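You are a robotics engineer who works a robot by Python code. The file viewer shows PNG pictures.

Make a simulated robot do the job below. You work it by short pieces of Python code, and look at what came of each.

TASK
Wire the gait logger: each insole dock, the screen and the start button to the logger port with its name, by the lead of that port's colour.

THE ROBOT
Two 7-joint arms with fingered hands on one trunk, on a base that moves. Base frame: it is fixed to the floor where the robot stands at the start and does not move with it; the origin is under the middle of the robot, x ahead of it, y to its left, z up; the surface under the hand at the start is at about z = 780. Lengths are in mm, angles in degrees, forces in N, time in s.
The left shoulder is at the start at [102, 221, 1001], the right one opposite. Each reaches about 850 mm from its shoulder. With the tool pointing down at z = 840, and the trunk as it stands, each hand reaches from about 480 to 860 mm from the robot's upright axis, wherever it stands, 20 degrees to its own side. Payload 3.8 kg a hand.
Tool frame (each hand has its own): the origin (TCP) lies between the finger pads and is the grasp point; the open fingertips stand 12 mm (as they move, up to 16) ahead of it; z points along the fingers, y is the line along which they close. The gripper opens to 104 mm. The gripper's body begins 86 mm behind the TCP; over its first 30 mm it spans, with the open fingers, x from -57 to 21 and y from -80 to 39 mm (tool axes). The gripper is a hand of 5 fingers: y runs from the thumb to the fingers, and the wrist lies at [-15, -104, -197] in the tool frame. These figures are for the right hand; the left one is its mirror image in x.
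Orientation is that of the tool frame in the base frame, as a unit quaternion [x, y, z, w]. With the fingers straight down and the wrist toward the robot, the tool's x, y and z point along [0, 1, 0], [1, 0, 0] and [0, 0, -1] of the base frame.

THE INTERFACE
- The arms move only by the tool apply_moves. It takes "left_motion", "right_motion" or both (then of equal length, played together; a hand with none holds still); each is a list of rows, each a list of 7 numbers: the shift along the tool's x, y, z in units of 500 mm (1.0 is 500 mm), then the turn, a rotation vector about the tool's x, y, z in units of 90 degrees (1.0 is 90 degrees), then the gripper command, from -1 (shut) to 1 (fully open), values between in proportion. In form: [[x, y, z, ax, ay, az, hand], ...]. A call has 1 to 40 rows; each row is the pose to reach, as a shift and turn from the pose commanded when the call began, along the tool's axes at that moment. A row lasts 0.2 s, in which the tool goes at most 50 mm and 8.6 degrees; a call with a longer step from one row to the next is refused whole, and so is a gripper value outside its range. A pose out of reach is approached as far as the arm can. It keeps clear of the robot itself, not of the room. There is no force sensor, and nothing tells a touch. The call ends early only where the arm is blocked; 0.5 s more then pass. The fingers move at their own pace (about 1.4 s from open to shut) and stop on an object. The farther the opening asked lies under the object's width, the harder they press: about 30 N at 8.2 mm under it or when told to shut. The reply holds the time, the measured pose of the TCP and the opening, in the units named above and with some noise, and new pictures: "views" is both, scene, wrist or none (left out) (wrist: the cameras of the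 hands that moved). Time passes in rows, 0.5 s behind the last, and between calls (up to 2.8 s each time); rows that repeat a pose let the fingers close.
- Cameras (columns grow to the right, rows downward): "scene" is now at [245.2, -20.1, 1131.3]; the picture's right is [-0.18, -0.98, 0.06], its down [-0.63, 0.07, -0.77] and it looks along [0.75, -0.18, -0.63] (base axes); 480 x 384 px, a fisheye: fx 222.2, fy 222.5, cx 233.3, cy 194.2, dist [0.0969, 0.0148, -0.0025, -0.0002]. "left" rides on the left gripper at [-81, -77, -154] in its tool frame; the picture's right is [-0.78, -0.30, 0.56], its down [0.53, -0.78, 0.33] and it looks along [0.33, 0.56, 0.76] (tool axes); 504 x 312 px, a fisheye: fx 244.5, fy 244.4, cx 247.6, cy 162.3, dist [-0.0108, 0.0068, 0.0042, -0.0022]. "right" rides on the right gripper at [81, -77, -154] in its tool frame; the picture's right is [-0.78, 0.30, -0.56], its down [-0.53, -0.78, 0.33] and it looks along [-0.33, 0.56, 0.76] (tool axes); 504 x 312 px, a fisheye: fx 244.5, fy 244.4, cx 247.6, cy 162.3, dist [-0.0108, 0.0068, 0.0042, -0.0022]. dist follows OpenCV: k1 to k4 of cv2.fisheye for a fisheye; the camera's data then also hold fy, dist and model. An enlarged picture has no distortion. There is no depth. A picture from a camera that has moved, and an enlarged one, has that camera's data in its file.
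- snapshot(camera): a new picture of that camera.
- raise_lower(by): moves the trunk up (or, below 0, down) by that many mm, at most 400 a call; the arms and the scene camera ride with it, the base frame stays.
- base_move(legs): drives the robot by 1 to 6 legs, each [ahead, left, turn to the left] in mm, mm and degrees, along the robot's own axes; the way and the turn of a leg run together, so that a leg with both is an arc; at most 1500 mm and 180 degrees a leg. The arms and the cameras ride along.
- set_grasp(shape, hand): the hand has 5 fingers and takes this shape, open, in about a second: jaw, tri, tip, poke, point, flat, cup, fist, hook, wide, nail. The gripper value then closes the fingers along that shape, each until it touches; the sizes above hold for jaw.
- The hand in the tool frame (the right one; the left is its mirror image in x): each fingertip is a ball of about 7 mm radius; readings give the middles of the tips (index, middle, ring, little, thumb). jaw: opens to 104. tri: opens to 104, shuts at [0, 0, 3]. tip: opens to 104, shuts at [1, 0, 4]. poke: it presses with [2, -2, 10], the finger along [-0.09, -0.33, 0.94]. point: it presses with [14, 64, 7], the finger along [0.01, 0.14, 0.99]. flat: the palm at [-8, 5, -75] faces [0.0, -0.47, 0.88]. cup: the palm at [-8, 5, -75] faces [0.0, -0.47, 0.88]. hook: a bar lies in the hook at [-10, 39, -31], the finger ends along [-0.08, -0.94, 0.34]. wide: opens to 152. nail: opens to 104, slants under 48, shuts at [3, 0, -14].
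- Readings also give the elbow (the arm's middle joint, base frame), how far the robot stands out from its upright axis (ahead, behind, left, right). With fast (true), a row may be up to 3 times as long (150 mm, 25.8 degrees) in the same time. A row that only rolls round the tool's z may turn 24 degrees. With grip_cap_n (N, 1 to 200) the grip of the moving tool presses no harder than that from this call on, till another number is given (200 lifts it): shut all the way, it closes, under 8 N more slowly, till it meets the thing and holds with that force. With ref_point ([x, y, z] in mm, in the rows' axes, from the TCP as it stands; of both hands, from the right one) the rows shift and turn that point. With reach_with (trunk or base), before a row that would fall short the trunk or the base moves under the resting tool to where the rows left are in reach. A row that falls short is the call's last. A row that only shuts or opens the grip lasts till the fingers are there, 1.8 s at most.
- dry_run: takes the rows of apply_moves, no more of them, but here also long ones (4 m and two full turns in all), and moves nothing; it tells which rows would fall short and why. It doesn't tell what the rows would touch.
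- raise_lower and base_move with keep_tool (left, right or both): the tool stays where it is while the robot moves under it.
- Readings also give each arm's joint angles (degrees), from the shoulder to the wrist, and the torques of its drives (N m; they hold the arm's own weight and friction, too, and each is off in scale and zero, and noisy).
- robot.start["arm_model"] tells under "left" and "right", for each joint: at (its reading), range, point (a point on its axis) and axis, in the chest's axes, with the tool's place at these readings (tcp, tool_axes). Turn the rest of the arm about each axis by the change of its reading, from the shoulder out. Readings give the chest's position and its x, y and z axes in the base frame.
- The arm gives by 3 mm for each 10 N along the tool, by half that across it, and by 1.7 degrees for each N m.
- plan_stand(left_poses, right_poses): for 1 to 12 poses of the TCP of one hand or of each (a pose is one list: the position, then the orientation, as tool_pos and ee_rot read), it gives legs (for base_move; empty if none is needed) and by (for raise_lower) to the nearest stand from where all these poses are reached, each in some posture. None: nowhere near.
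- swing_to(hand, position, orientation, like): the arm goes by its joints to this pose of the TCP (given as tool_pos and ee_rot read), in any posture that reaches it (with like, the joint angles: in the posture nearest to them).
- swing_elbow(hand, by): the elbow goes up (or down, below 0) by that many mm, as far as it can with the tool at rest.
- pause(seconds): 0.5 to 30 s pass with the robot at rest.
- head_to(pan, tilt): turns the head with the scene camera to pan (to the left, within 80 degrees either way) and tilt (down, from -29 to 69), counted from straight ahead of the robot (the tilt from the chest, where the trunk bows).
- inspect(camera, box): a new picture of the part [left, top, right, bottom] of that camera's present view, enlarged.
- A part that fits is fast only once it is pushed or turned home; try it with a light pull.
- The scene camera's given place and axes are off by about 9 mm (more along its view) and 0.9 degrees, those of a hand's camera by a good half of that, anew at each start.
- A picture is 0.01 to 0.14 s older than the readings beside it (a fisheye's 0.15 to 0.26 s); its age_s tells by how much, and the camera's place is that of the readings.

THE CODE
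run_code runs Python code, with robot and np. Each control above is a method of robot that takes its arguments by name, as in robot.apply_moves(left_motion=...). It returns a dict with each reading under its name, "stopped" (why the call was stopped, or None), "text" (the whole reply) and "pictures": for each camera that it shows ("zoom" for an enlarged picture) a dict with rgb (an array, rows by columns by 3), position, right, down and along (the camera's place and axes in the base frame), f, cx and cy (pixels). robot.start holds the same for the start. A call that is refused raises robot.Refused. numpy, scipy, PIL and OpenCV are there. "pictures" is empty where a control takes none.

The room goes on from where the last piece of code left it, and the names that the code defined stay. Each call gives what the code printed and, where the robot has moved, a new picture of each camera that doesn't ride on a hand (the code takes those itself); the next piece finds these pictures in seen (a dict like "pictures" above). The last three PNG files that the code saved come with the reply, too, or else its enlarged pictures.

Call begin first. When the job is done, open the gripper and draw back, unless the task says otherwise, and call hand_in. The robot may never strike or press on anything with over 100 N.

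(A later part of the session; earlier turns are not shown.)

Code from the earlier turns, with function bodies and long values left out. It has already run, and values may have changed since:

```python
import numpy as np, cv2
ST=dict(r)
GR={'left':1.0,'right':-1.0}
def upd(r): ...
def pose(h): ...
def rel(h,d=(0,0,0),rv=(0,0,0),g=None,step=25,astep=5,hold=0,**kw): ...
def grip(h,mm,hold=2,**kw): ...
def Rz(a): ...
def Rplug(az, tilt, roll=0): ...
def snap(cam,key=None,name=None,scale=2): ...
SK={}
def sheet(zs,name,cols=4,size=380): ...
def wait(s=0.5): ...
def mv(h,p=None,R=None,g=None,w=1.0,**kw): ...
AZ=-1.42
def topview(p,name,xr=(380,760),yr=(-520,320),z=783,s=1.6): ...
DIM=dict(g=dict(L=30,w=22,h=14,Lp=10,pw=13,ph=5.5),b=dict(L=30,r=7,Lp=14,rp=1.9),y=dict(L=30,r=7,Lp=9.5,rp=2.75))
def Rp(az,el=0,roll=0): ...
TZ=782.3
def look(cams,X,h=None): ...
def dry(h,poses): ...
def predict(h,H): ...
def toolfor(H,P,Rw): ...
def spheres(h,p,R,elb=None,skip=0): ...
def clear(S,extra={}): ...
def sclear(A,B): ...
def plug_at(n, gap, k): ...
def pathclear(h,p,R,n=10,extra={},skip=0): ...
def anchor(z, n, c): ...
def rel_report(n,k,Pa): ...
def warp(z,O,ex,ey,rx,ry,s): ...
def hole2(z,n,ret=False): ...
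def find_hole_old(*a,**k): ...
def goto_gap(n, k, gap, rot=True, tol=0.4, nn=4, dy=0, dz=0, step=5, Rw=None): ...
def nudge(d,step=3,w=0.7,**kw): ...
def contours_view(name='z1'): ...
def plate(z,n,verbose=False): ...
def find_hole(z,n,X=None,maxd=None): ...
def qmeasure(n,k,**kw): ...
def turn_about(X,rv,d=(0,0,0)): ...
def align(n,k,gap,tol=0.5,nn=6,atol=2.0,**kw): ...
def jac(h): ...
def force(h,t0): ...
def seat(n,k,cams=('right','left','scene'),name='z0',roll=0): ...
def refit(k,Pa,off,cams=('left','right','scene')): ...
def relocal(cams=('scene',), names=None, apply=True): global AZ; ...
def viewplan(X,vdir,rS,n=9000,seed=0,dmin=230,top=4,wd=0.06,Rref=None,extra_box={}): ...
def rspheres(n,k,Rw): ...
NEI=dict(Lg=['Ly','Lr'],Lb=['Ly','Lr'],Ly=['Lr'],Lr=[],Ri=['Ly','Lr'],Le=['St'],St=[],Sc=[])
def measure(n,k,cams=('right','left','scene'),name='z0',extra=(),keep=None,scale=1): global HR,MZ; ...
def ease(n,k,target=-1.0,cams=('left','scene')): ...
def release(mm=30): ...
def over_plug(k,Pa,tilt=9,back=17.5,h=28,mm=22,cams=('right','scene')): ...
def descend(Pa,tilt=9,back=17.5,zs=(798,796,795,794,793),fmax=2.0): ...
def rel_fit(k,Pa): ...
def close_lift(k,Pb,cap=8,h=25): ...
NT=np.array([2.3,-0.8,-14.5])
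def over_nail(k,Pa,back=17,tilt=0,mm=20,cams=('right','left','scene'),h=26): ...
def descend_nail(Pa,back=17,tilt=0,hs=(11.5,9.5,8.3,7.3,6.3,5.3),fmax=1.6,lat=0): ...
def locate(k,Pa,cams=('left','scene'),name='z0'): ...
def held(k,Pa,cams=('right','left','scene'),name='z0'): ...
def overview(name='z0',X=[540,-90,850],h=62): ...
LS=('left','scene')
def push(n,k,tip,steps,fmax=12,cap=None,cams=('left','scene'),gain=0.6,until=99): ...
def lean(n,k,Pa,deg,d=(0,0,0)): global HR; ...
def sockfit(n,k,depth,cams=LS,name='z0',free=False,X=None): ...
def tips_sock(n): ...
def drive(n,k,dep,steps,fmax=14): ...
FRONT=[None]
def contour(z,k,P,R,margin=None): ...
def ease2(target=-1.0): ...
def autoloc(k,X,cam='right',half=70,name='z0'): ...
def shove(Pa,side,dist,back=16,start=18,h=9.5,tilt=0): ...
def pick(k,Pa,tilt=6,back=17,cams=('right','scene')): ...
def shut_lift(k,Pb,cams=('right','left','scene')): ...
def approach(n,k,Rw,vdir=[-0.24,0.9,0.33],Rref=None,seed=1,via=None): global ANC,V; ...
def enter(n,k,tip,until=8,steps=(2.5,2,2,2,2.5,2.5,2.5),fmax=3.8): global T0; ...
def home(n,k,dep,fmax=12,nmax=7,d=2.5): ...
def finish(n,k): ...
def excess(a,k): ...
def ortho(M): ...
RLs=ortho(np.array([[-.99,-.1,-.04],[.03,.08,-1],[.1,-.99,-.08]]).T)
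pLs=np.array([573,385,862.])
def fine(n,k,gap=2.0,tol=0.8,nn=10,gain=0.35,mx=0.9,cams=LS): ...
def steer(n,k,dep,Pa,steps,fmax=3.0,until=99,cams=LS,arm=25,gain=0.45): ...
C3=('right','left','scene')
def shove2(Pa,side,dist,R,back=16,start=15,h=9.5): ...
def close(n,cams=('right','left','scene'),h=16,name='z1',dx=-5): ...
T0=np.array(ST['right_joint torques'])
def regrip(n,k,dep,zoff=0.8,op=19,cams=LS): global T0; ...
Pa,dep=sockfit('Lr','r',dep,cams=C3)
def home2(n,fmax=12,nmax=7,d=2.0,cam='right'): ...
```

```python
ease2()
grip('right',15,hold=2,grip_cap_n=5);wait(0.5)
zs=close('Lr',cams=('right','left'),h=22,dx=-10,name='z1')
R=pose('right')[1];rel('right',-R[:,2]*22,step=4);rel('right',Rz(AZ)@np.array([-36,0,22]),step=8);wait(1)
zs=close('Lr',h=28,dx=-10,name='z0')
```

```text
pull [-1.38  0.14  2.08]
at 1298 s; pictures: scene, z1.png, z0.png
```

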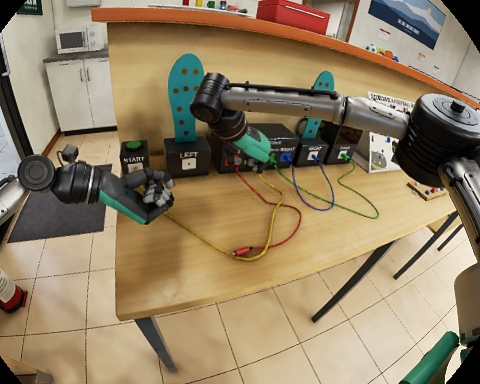

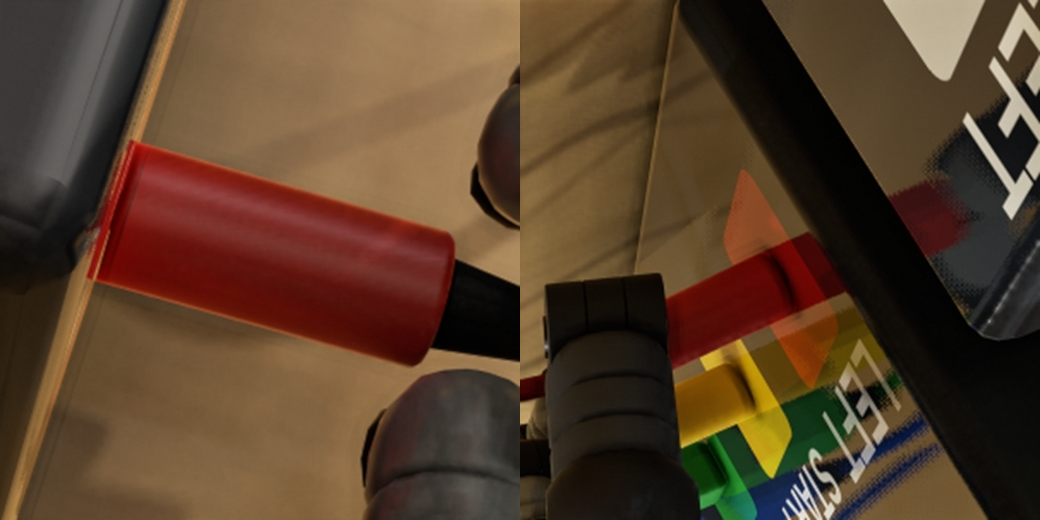

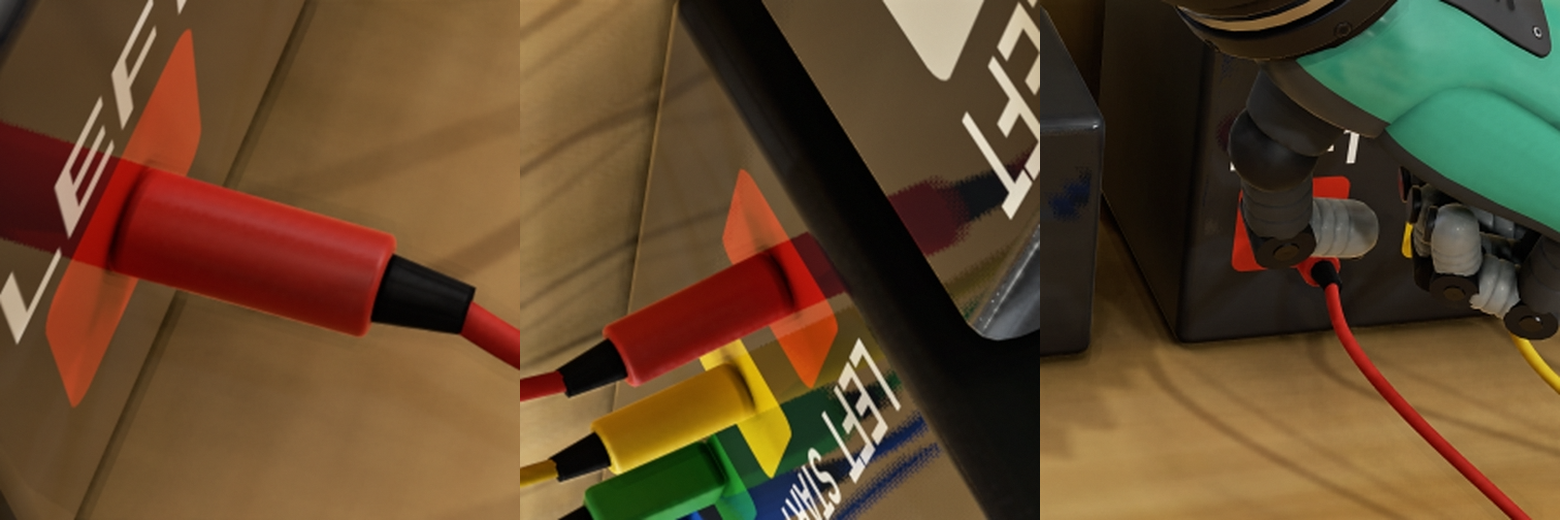

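```python
print(pathclear('left',pLs+[-15,10,45],RLs))
mv('left',pLs+[-15,10,45],RLs,step=20,w=0)
rel('right',[-50,0,20],step=15)
upd(robot.set_grasp(shape='poke',hand='right'));GR['right']=1
p=np.array([430,40,TZ+85]);R=Rplug(15,0);dry('right',[(np.array([480,30,TZ+100]),R),(p,R)])
mv('right',np.array([480,30,TZ+100]),R,step=20,w=0);mv('right',p,R,step=20)
topview(snap('right'),'z0',xr=(380,640),yr=(-120,220),s=3.5,z=TZ+4)
L=autoloc('r',np.array([470,60,TZ]),half=60,name='z1')
```

```text
((np.float64(58.6), 'table', 1), 75)
every row is in reach
right fingertips at the last pose, as now bent (base frame): [[434.0, 38.0, 864.0], [422.0, 42.0, 910.0], [406.0, 41.0, 917.0], [393.0, 39.0, 923.0], [442.0, 42.0, 905.0]]
(array([456.53,  81.7 , 788.2 ]), array([100.21,   0.  ,   0.  ])) 274
at 1308 s; pictures: scene, z0.png, z1.png
```

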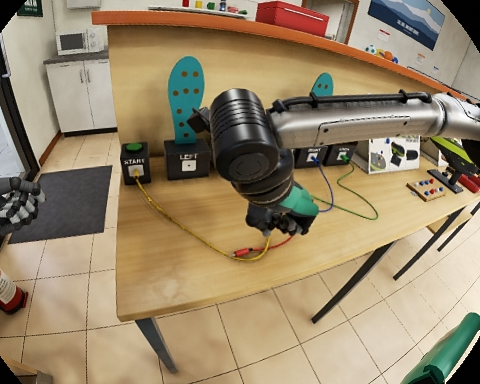

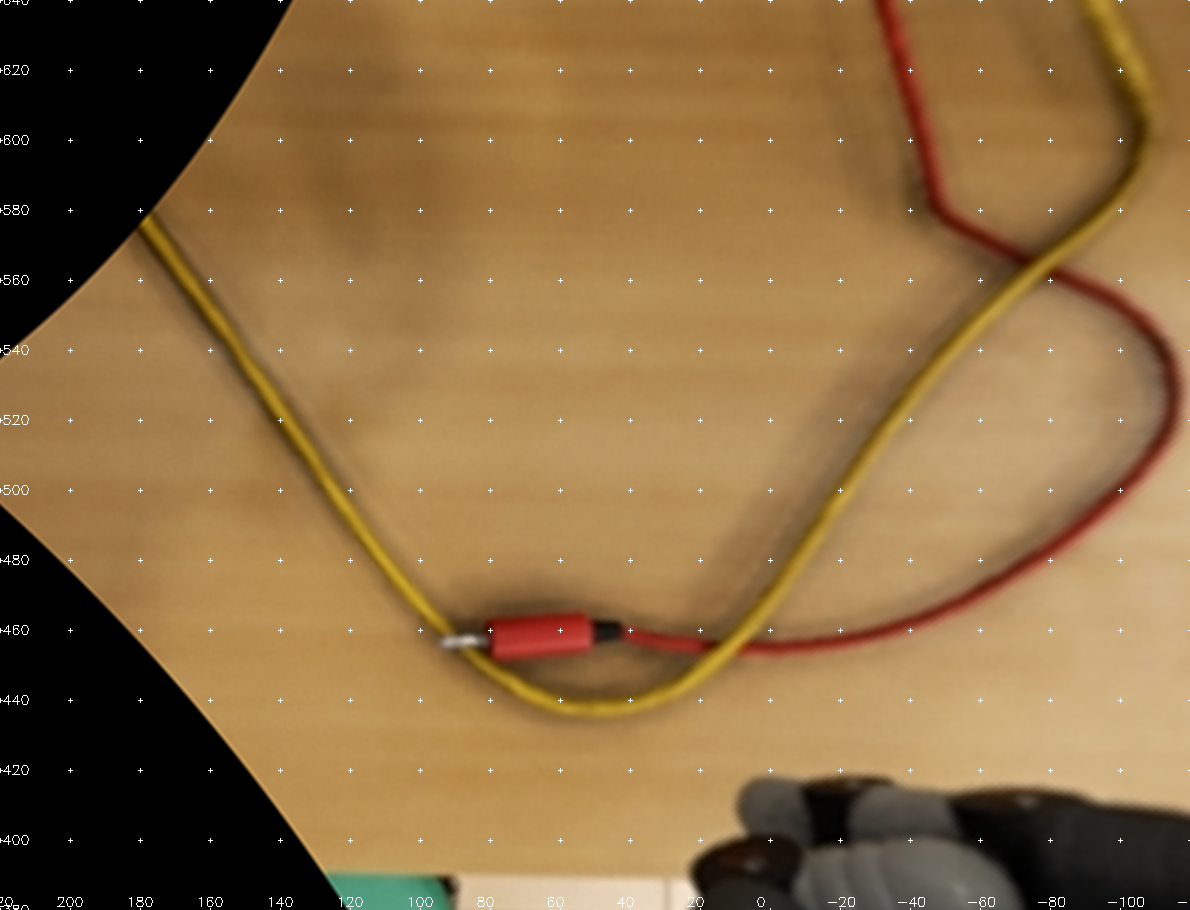

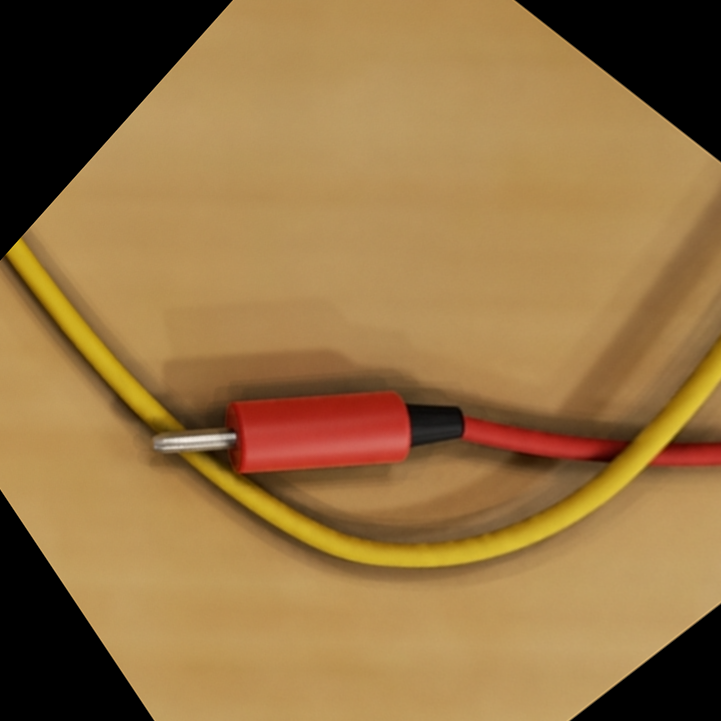

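```python
r2=(np.array([456.5,80.,TZ+5.9]),np.array([94.,0,0]))
shove2(r2,-1,85,Rplug(4,0),back=18,start=14.5,h=10.8)
topview(snap('right'),'z0',xr=(400,660),yr=(-120,220),s=3,z=TZ+4)
L=autoloc('r',np.array([535,60,TZ]),half=70,name='z1')
```

```text
(np.float64(63.0), 'table', 0)
tip [443.09  61.26  13.01]
(array([545.71,  75.44, 788.2 ]), array([57.56,  0.  ,  0.  ])) 331
at 1324 s; pictures: scene, z2.png, z0.png, z1.png
```

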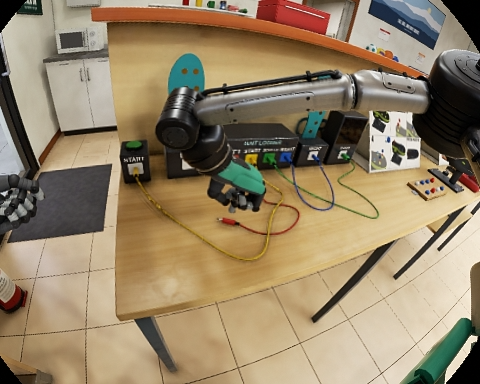

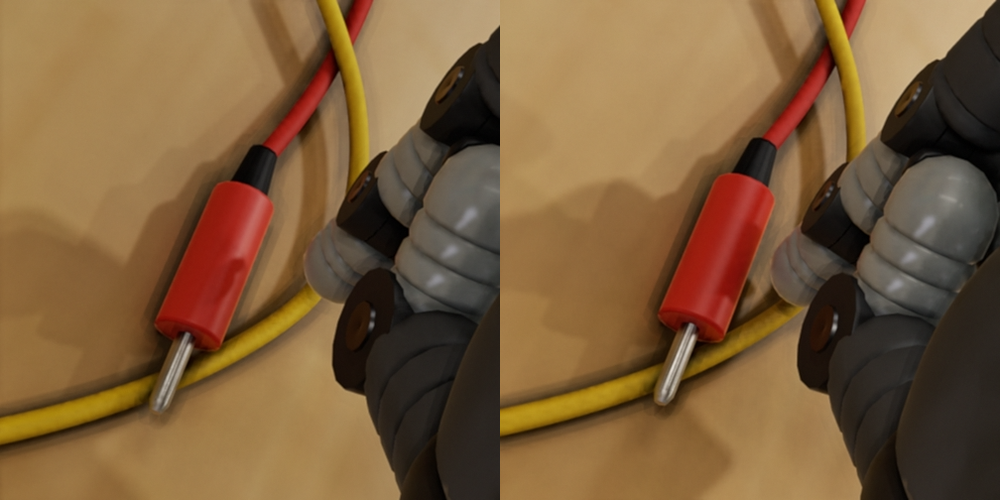

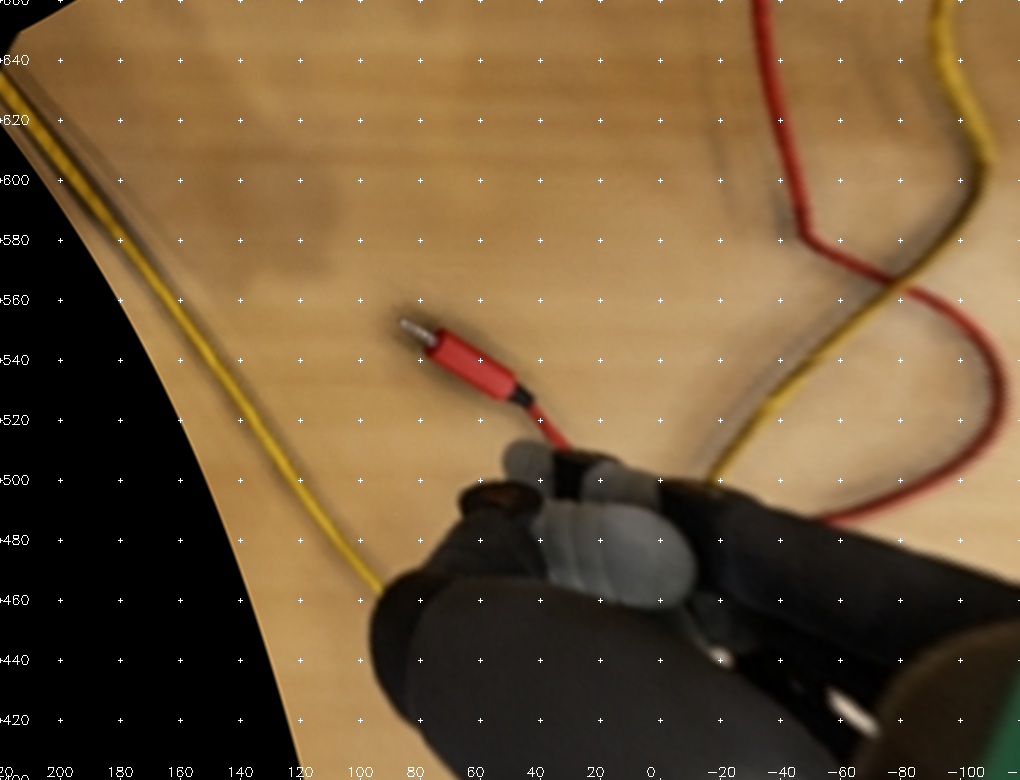

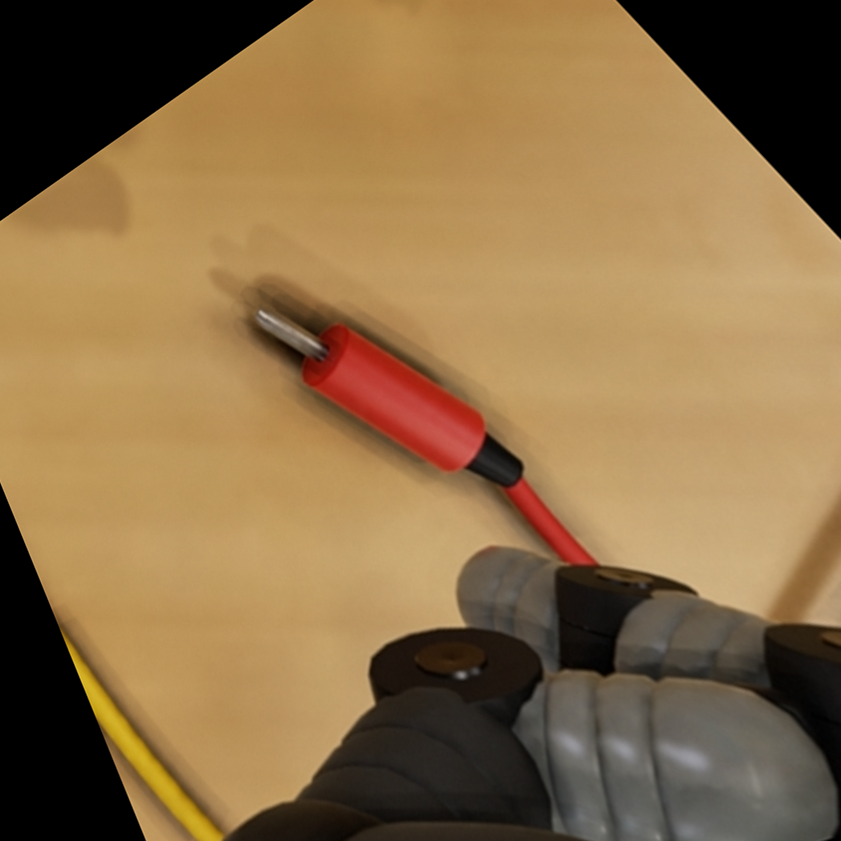

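```python
Pa0=L[0];tilt=14;R=Rplug(Pa0[1][0],tilt);tg=Pa0[0]-18*Rp(Pa0[1][0])[:,0]
dry('right',[(tg+[0,0,66]-R@NT,R),(tg-R@NT,R)])
rel('right',[0,0,25],step=15)
upd(robot.set_grasp(shape='nail',hand='right'));grip('right',22,grip_cap_n=5)
mv('right',tg+[0,0,60]-R@NT,R,step=20)
Pb,t=pick('r',Pa0,tilt=tilt,back=18);print(Pb,t)
```

```text
every row is in reach
right fingertips at the last pose, as now bent (base frame): [[539.0, 63.0, 770.0], [524.0, 46.0, 816.0], [512.0, 32.0, 820.0], [503.0, 23.0, 823.0], [533.0, 59.0, 814.0]]
r P [545.58  76.35 788.13] ang [57.28  0.02 -0.23] {} off [ 0.   -0.    0.02 -0.84] [(117, 0.05), (46, 0.07)]
11 [-0.62 -0.84 -0.57] F [-0.63 -0.33  1.12] tips z [ 9.98 11.36]
8.8 [-0.62  0.06  1.13] F [-1.02 -0.14  1.32] tips z [ 9.48 10.86]
7.6 [ 0.88  0.56 -0.37] F [-0.38 -0.14  0.57] tips z [6.78 8.16]
6.6 [ 0.98  0.26 -1.07] F [-0.66 -0.05  1.11] tips z [5.08 6.46]
5.6 [ 0.78 -0.94  1.83] F [-0.78 -0.25  1.01] tips z [6.98 8.36]
4.6 [-1.12  0.16  0.63] F [-1.57  0.32 -1.92] tips z [4.78 6.72]
r P [545.85  77.49 788.09] ang [58.16  0.06 -0.1 ] {} off [ 0. -0.] [(154, 0.1)]
[-19.07 -17.79  -1.01 -38.41   4.32  29.15 -20.04  19.12   0.93]
(array([545.85,  77.49, 788.09]), array([58.16,  0.  ,  0.  ])) [[-19.07 -17.79  -1.01]
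 [-20.04  19.12   0.93]]
at 1346 s; pictures: scene, z0.png
```

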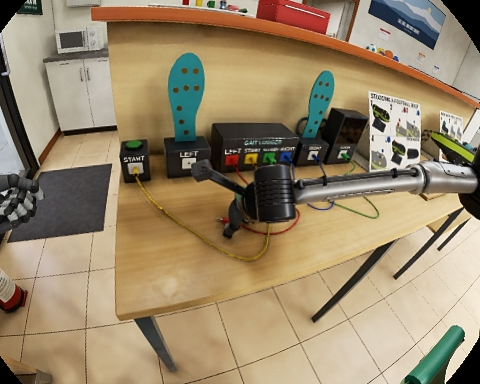

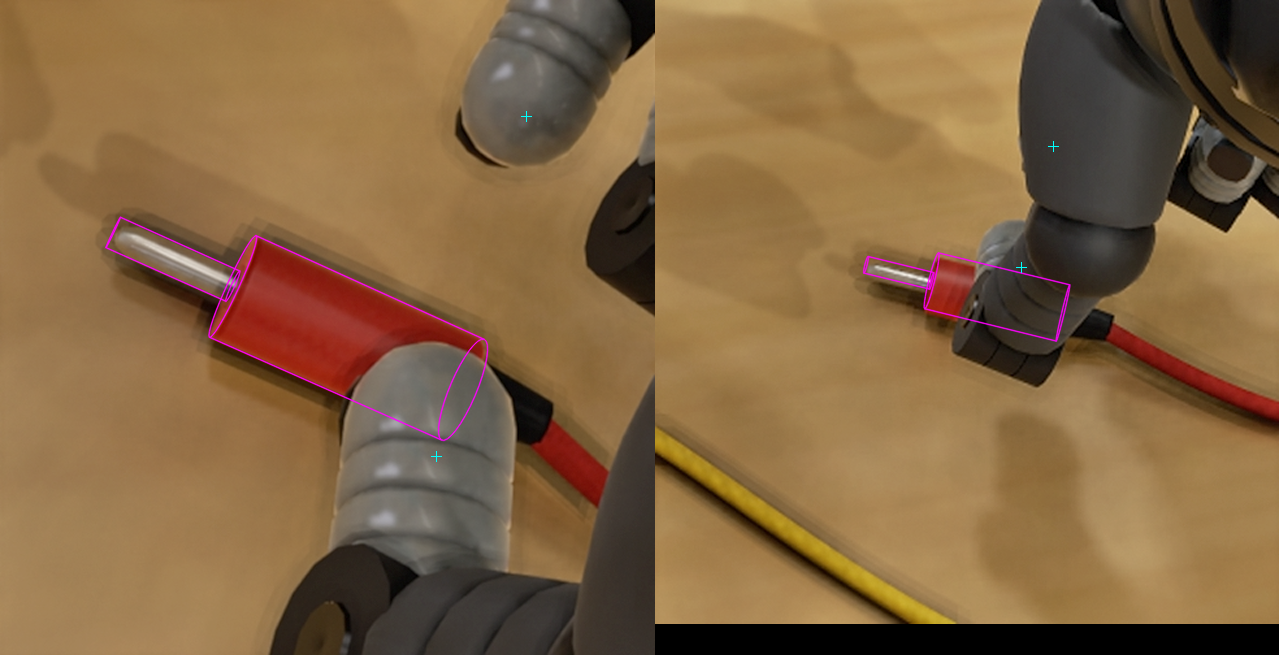

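```python
Pa,HR=shut_lift('r',Pb,cams=('right','scene'))
Rw=Rp(AZ,0,0)
W=[toolfor(HR,np.array([565,90,822.]),Rp(42,0,0)),toolfor(HR,np.array([605,108,826.]),Rp(20,0,0)),toolfor(HR,plug_at('Le',60,'r')+[0,0,1],Rw),toolfor(HR,plug_at('Le',-16,'r'),Rw)]
dry('right',W)
rS=rspheres('Le','r',Rw)
```

```text
7.7 [[4.0, 9.4, -14.5], [-7.7, -3.2, -55.5], [-24.9, -6.3, -62.3], [-36.8, -6.7, -68.9], [2.6, -12.4, -15.5]]
r P [543.44  77.04 808.89] ang [59.08  1.96 -0.98] {} off [-0.    0.    0.2  -0.41] [(131, 0.05), (65, 0.04)]
1351.7 in hand [ 18.63  -1.04 -10.07] [-1.64 12.08  0.34] open 6.2 [-16.16 -10.59  -0.61 -16.78  13.14   1.57]
every row is in reach
right fingertips at the last pose, as now bent (base frame): [[707.0, 101.0, 825.0], [688.0, 116.0, 863.0], [670.0, 118.0, 867.0], [659.0, 121.0, 870.0], [707.0, 124.0, 827.0]]
-10 (np.float64(20.6), 'insL', 2) [(np.float64(12.979468004915574), array([ 113.39,    7.77, -104.74,   51.58,   69.51, -102.02,  137.97]), array([ 389.6 ,   20.93, 1036.33]))]
50 (np.float64(64.6), 'insL', 2) [(np.float64(13.077608520268726), array([ 121.8 ,   15.91, -113.17,   75.02,   80.03, -101.92,  151.79]), array([ 379.63,  -21.86, 1073.7 ]))]
at 1352 s; pictures: scene, z0.png
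```

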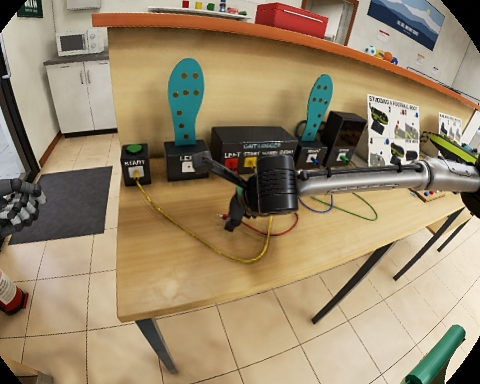

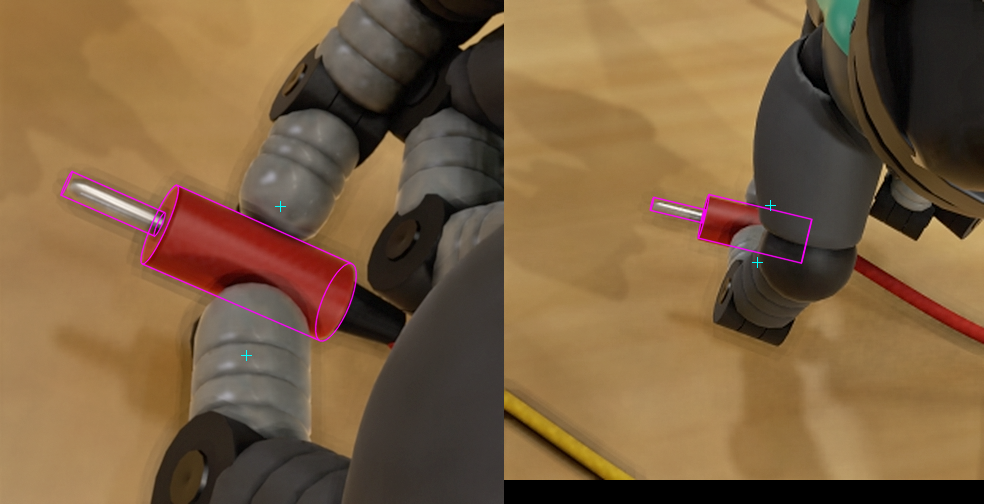

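```python
for p,R in W[:3]: mv('right',p,R,step=10,astep=4,w=0)
wait(0.7);upd(robot.head_to(pan=-12,tilt=22));wait(0.7)
Pa,HR=held('r',predict('right',HR),cams=('right','scene'))
rS=rspheres('Le','r',Rw)
VP=viewplan(SK['Le']+[-10,0,0],[-0.26,0.92,0.30],rS,Rref=pose('left')[1],top=4,dmin=300)
```

```text
r P [647.3  115.51 826.1 ] ang [ 0.65  0.98 -0.8 ] {} off [ 0.   -0.   -0.06  0.07] [(127, 0.05), (42, 0.07)]
1358.8 in hand [19.89 -3.1  -8.78] [-3.51 11.28  0.69] open 6.2 [-18.1  -12.04   0.63 -17.94  11.69   2.83]
-10 (np.float64(16.2), 'insL', 2) [(np.float64(11.811601455778188), array([ 115.89,    7.47, -106.49,   51.13,   72.8 , -103.19,  138.55]), array([ 391.67,   23.43, 1036.4 ]))]
50 (np.float64(60.1), 'insL', 2) [(np.float64(12.344954278447517), array([ 124.51,   15.58, -114.54,   74.75,   83.32, -102.66,  152.33]), array([ 380.54,  -19.26, 1074.73]))]
tcp [551.09 240.7  894.22] cam [621.41 415.72 919.26] dir [-0.27  0.92  0.29] 330 q [ 93.  48. -73. 100. 128. -59. 156.] ((np.float64(70.6), 'table', 1), 32)
tcp [531.14 240.52 887.77] cam [613.05 409.27 919.74] dir [-0.3   0.91  0.29] 327 q [ 96.  48. -76. 101. 129. -62. 157.] ((np.float64(68.0), 'table', 1), 45)
tcp [531.22 238.94 905.  ] cam [616.69 405.55 938.8 ] dir [-0.29  0.89  0.35] 328 q [ 74.  46. -53. 105. 117. -61. 138.] ((np.float64(67.6), 'table', 1), 34)
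tcp [536.15 280.76 871.87] cam [615.69 444.32 927.82] dir [-0.26  0.92  0.29] 360 q [100.  52. -80. 101. 127. -66. 157.] ((np.float64(61.1), 'table', 1), 73)
at 1359 s; pictures: scene, z0.png
```

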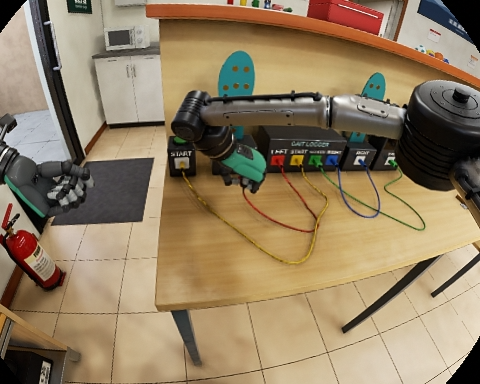

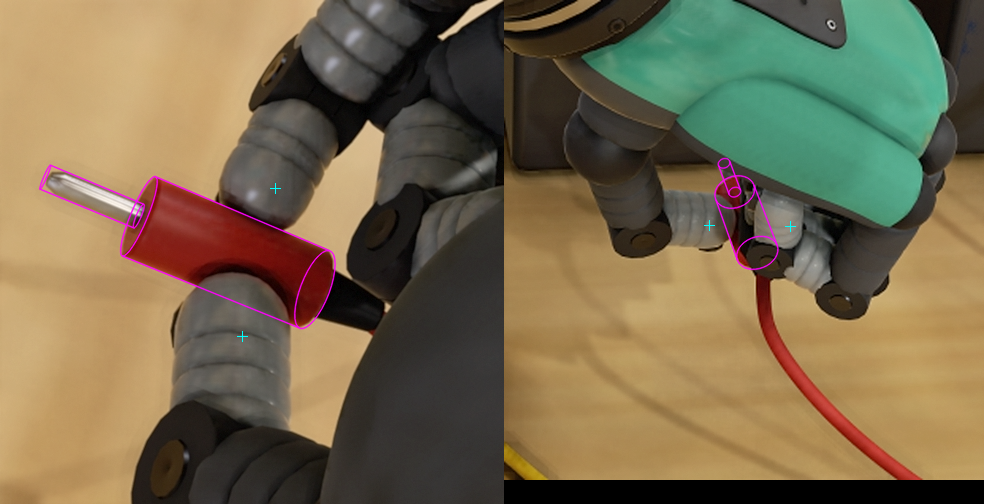

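```python
p,R,c,o=VP[3];dry('left',[(p,R)])
mv('left',p,R,step=15)
print(ST['stands out'])
ANC={};NEI['Le']=[]
p,R=toolfor(HR,plug_at('Le',30,'r'),Rw);mv('right',p,R,step=6,astep=2)
Pa,tip=measure('Le','r')
```

```text
every row is in reach
left fingertips at the last pose, as now bent (base frame): [[533.0, 339.0, 884.0], [522.0, 335.0, 892.0], [509.0, 337.0, 902.0], [498.0, 337.0, 909.0], [541.0, 307.0, 850.0]]
[641.0, 316.0, 498.0, 360.0]
   right no hole
   left anchor [-0.    0.28 -0.96]
  plate scene {'b': (15.71, 46)}
   scene no hole
r P [676.66 112.45 824.19] ang [-2.38 -0.28 -0.58] {} off [ 0.39  0.    0.   -0.    0.73  0.14] [(126, 0.07), (84, 0.1), (34, 0.08)]
   in hand [19.   -3.11 -8.23] [-2.5  11.87 -0.22] open 6.2
Le: tip (ahead,left,up) [-29.97  -0.98  -0.9 ] yaw,pitch,roll [-0.96 -0.28 -0.58]
at 1364 s; pictures: scene, z0.png
```

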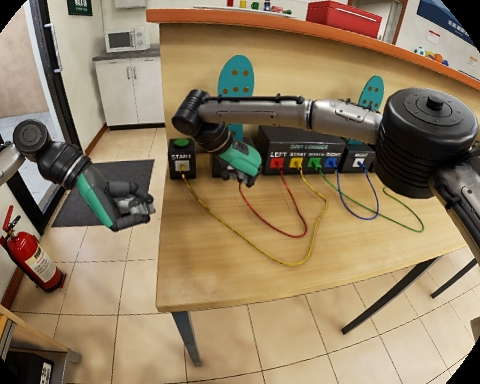

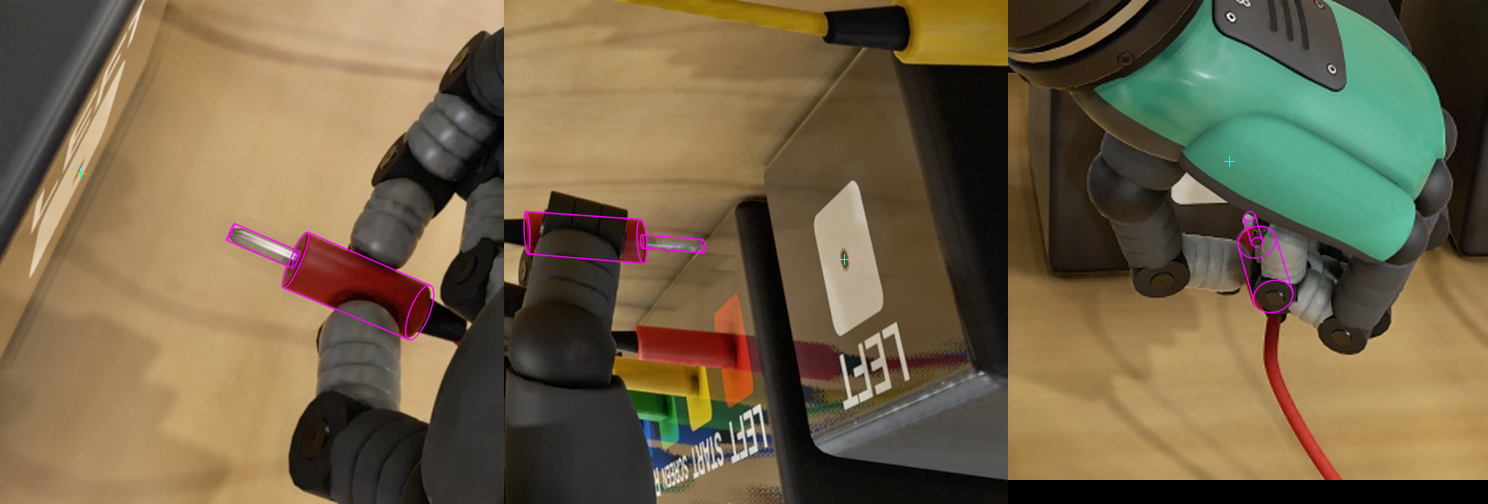

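```python
nudge([-tip[0]-9,-tip[1],-tip[2]],step=3)
Pa,tip=qmeasure('Le','r',cams=C3)
nudge([-tip[0]-3,-tip[1]*.6,-tip[2]*.6],step=1.5)
Pa,tip=qmeasure('Le','r',cams=C3)
zs=close('Le');print(clear(spheres('right',*pose('right'))[3:]))
```

```text
nudge [20.97  0.98  0.9 ] read [22.15  2.35  1.4 ] tq [21.6, 1.4, 6.78, -2.48, -0.83, -0.29, 0.03]
Le: tip (ahead,left,up) [-9.19  1.34  0.47] yaw,pitch,roll [-0.78 -0.14 -1.14] | ['right:-', 'scene:-']  [ 0.37  0.84  0.01  0.01 -0.18  0.06] [(121, 0.06), (79, 0.06), (34, 0.07)] open 6.2
nudge [ 6.19 -0.8  -0.28] read [ 4.84 -1.58 -0.1 ] tq [21.93, 1.39, 6.42, -2.29, -0.82, -0.3, 0.01]
Le: tip (ahead,left,up) [-3.04  0.87  0.32] yaw,pitch,roll [-0.99 -0.2  -1.5 ] | ['right:-', 'scene:-']  [-0.09  0.8   0.    0.01 -0.02  0.03] [(125, 0.04), (74, 0.06), (34, 0.07)] open 6.2
(np.float64(22.4), 'insL', 3)
at 1369 s; pictures: scene, z0.png, z1.png
```

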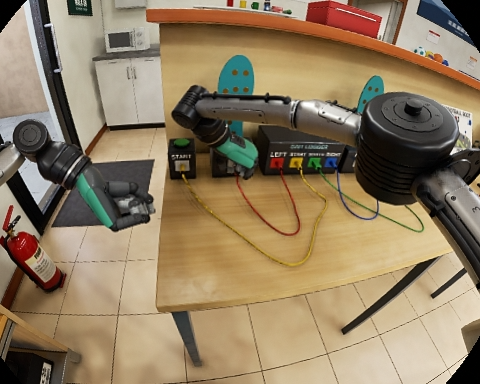

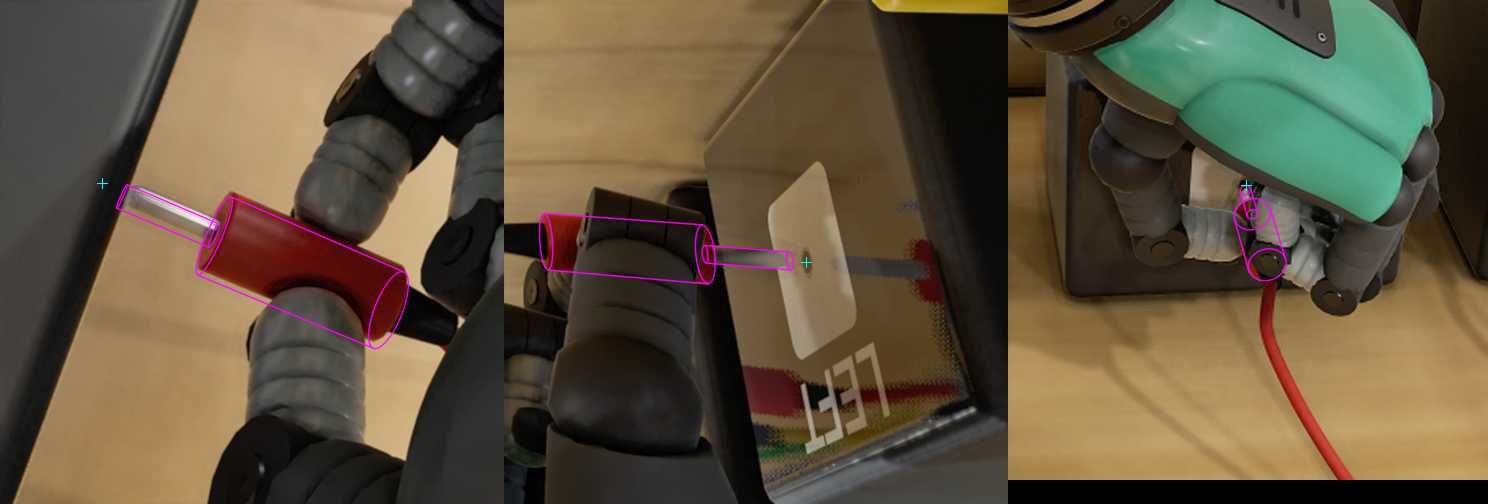

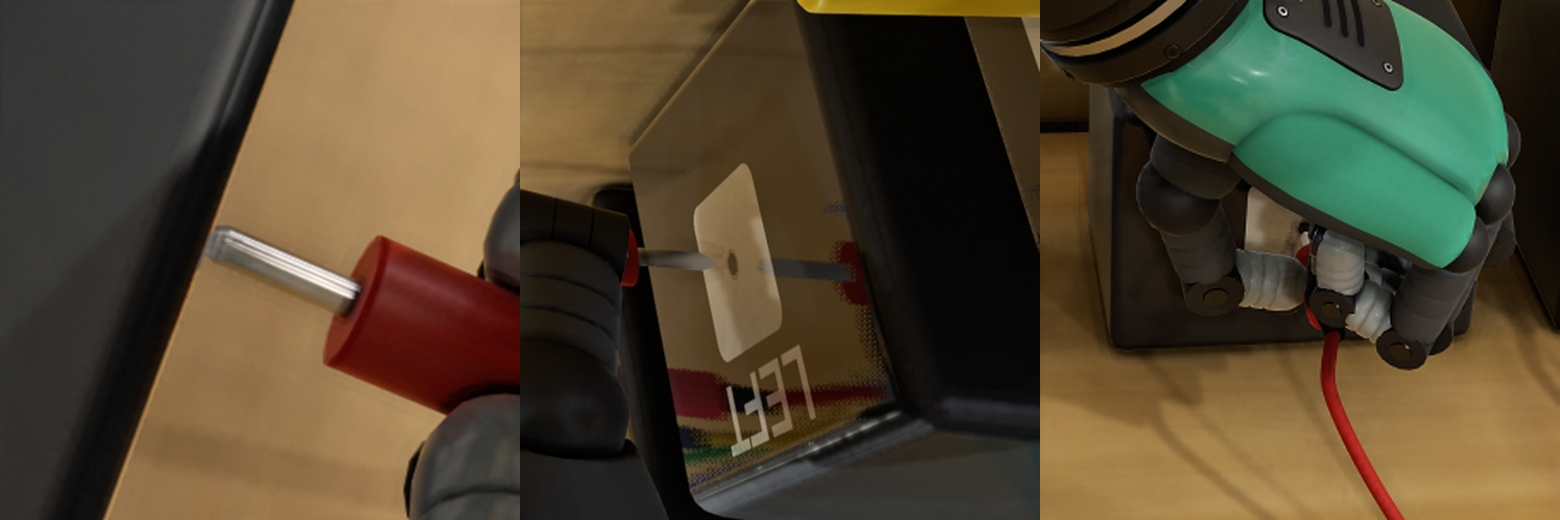

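```python
Pa,tip=fine('Le','r',tol=0.55,cams=C3,gain=0.5,nn=6)
T0=np.array(ST['right_joint torques'])
if np.hypot(*tip[1:])<0.8:
    Pa,tip,F=push('Le','r',tip,(1.5,1.5,1.5,1.5,1.5),fmax=2.4,gain=0.25,until=3.5,cams=C3)
zs=close('Le')
```

```text
Le: tip (ahead,left,up) [-3.03  0.85  0.28] yaw,pitch,roll [-0.98 -0.24 -0.57] | ['right:-', 'scene:-']  [-0.03  0.85  0.    0.01  0.02  0.05] [(123, 0.04), (74, 0.05), (34, 0.07)] open 6.2
Le: tip (ahead,left,up) [-2.6   0.33  0.42] yaw,pitch,roll [-0.93 -0.24 -1.2 ] | ['right:-', 'scene:-']  [-0.62  0.93 -0.    0.02 -0.49 -0.01] [(115, 0.05), (74, 0.04), (35, 0.08)] open 6.2
Le: tip (ahead,left,up) [-1.27  0.39 -0.06] yaw,pitch,roll [-0.7  -0.06 -1.06] | ['right:-', 'scene:-']  [ 0.74  0.65  0.01  0.01 -0.51 -0.12] [(115, 0.05), (78, 0.09), (34, 0.05)] open 6.2
    F [0.02 0.03 0.48] tips [-15.5  -12.68   1.58 -15.65  11.     4.27]
Le: tip (ahead,left,up) [0.42 0.31 0.24] yaw,pitch,roll [-0.95 -0.01 -0.93] | ['right:-', 'scene:-']  [ 0.56  0.82  0.01  0.01 -0.34 -0.09] [(120, 0.04), (71, 0.05), (35, 0.09)] open 6.2
    F [ 0.37 -0.46  0.19] tips [-17.54 -12.57   1.34 -17.79  11.12   3.97]
Le: tip (ahead,left,up) [1.73 0.15 0.3 ] yaw,pitch,roll [ 0.69  0.73 -1.87] | ['right:-', 'scene:-']  [ 0.45  0.62  0.01  0.01 -0.25  0.04] [(119, 0.05), (78, 0.06), (33, 0.08)] open 6.6
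    F [ 0.52 -0.5   0.15] tips [-16.08 -11.92   0.17 -16.53  11.81   2.61]
Le: tip (ahead,left,up) [2.31 0.87 0.59] yaw,pitch,roll [ 1.55  0.19 -1.37] | ['right:-']  [-0.41  0.46 -0.    0.01  0.    0.  ] [(123, 0.05), (75, 0.06), 0] open 6.1
    F [ 0.89 -0.56  0.44] tips [-14.77 -11.96   0.6  -14.87  11.78   2.83]
Le: tip (ahead,left,up) [2.9  1.19 0.58] yaw,pitch,roll [ 0.78 -0.54 -1.37] | ['right:-']  [1.27 1.   0.01 0.01 0.   0.  ] [(110, 0.04), (70, 0.06), 0] open 6.1
    F [ 1.78 -0.34  0.32] tips [-15.84 -12.41   0.56 -15.42  11.76   3.27]
at 1378 s; pictures: scene, z0.png, z1.png
```

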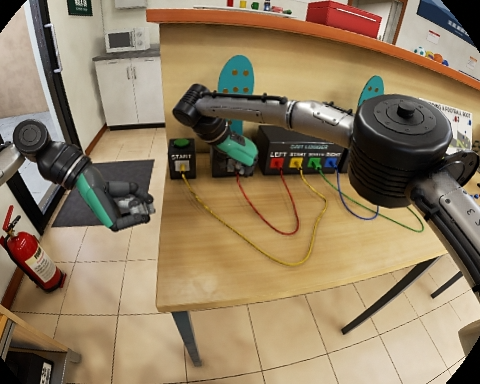

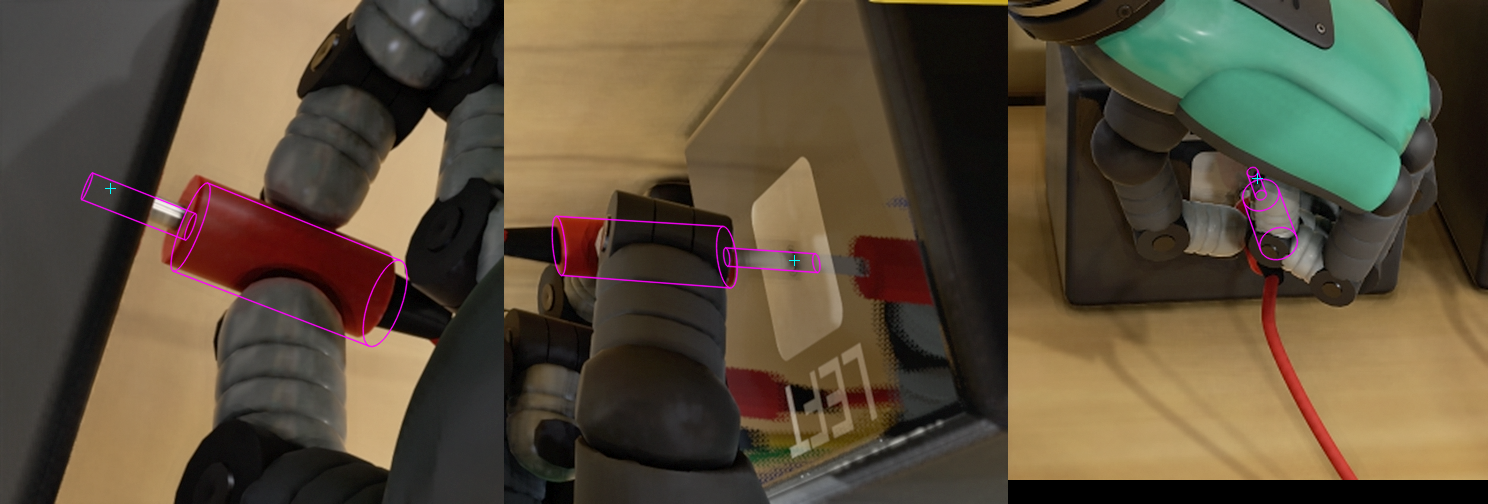

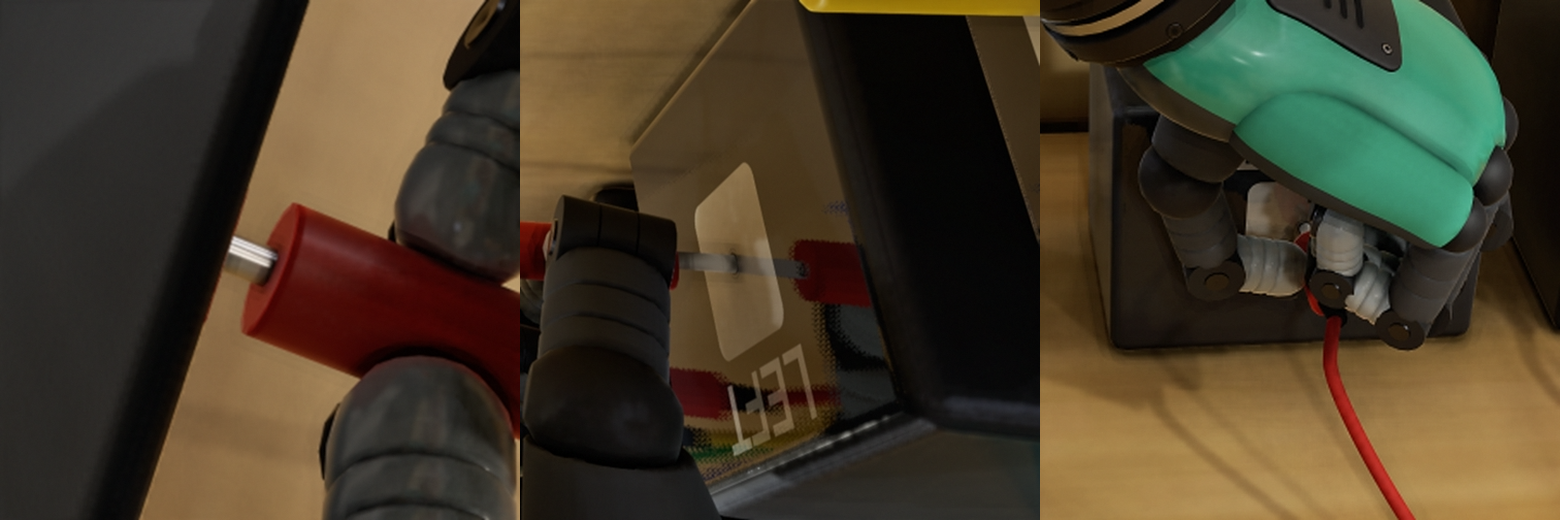

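```python
RL=('right','left');ANC.pop('scene',None)
grip('right',0,hold=3,grip_cap_n=12);wait(0.5)
Pa,dep=sockfit('Le','r',3.2,cams=RL);print(force('right',T0),tips_sock('Le').ravel(),ST['right_opening'])
Pa,dep=steer('Le','r',dep,Pa,(1.5,)*7,fmax=6.5,until=8.6,cams=RL,arm=30,gain=0.3)
print(clear(spheres('right',*pose('right'))[3:]))
```

```text
Le depth 3.95 of 14.0, yaw -1.1 pitch -1.6 [118, 57] [1.0, 0.15]
[ 1.86 -0.49  0.54] [-26.61  -9.03   3.38 -25.53  11.74   3.39] 5.5
Le depth 4.78 of 14.0, yaw 1.0 pitch -0.1 [116, 65] [1.0, 0.15]
    F [ 3.46 -0.07  0.23] open 5.2 [-25.14 -10.89   1.76 -25.84   9.59   3.66]
Le depth 8.25 of 14.0, yaw 2.2 pitch 7.5 [66, 9] [1.0, 0.15]
    F [2.57 0.37 0.75] open 5.2 [-22.56 -10.02   0.66 -23.26  10.46   2.56]
Le depth 8.98 of 14.0, yaw -0.9 pitch 1.1 [64, 9] [1.0, 0.15]
    F [ 2.9  -0.43  0.69] open 5.2 [-22.53 -10.32   2.66 -21.85   9.67   4.44]
(np.float64(16.4), 'insL', 3)
at 1384 s; pictures: scene, z0.png
```

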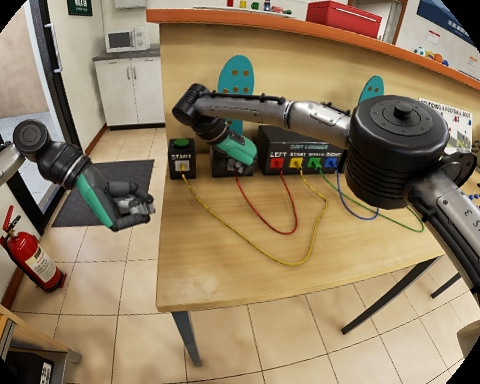

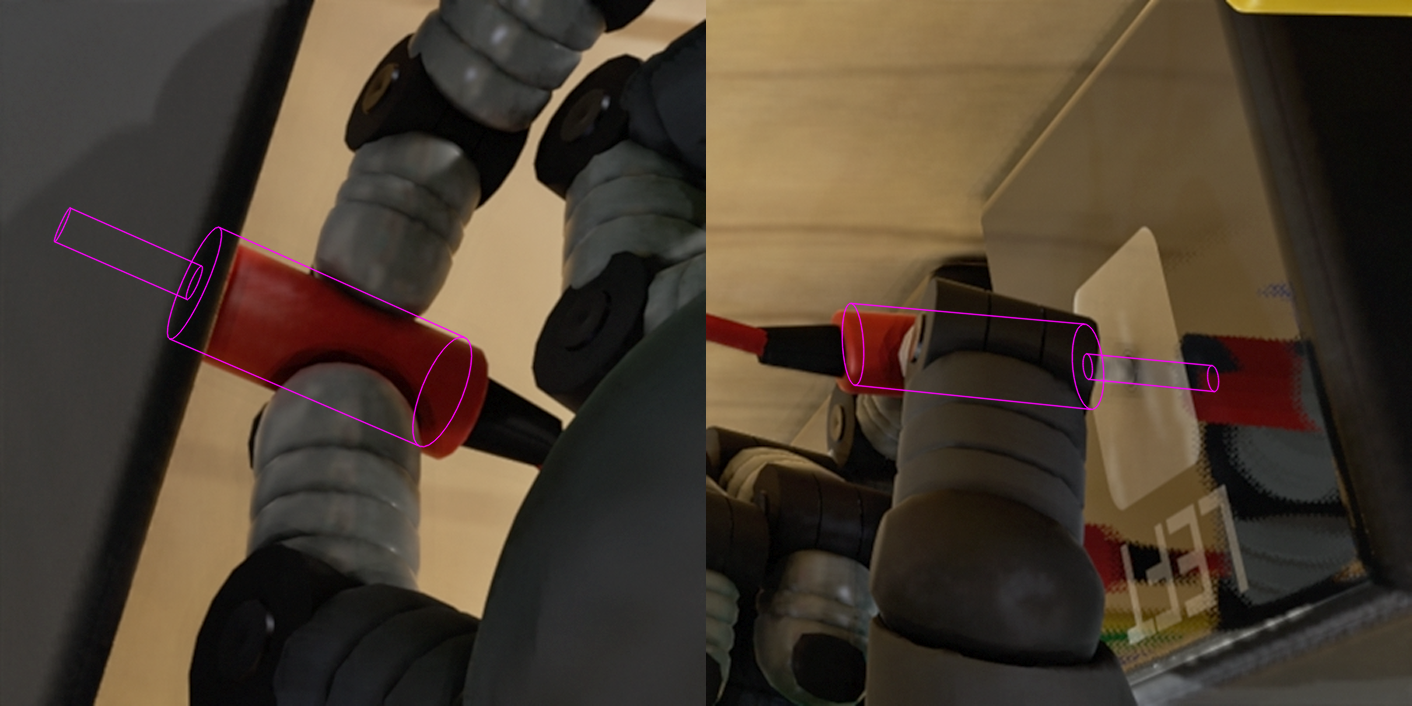

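```python
for i in range(3):
    rel('right',Rz(AZ)@np.array([1.4,0,-0.2 if i==0 else 0]),step=0.7);wait(0.7);F=force('right',T0);print(F,tips_sock('Le').ravel(),ST['right_opening'])
    if F[0]>5: break
FRONT[0]=None
Pa,dep=sockfit('Le','r',8.6,cams=RL)
```

```text
[ 3.68 -0.54  0.65] [-22.24 -10.11   2.56 -21.56   9.88   4.34] 5.2
[ 5.99 -0.42  0.79] [-19.99  -8.66   1.96 -19.27  11.33   3.74] 5.2
Le depth 2.13 of 14.0, yaw 10.5 pitch 20.0 [83, 0] [1.0, 1.0]
at 1387 s; pictures: scene, z0.png
```

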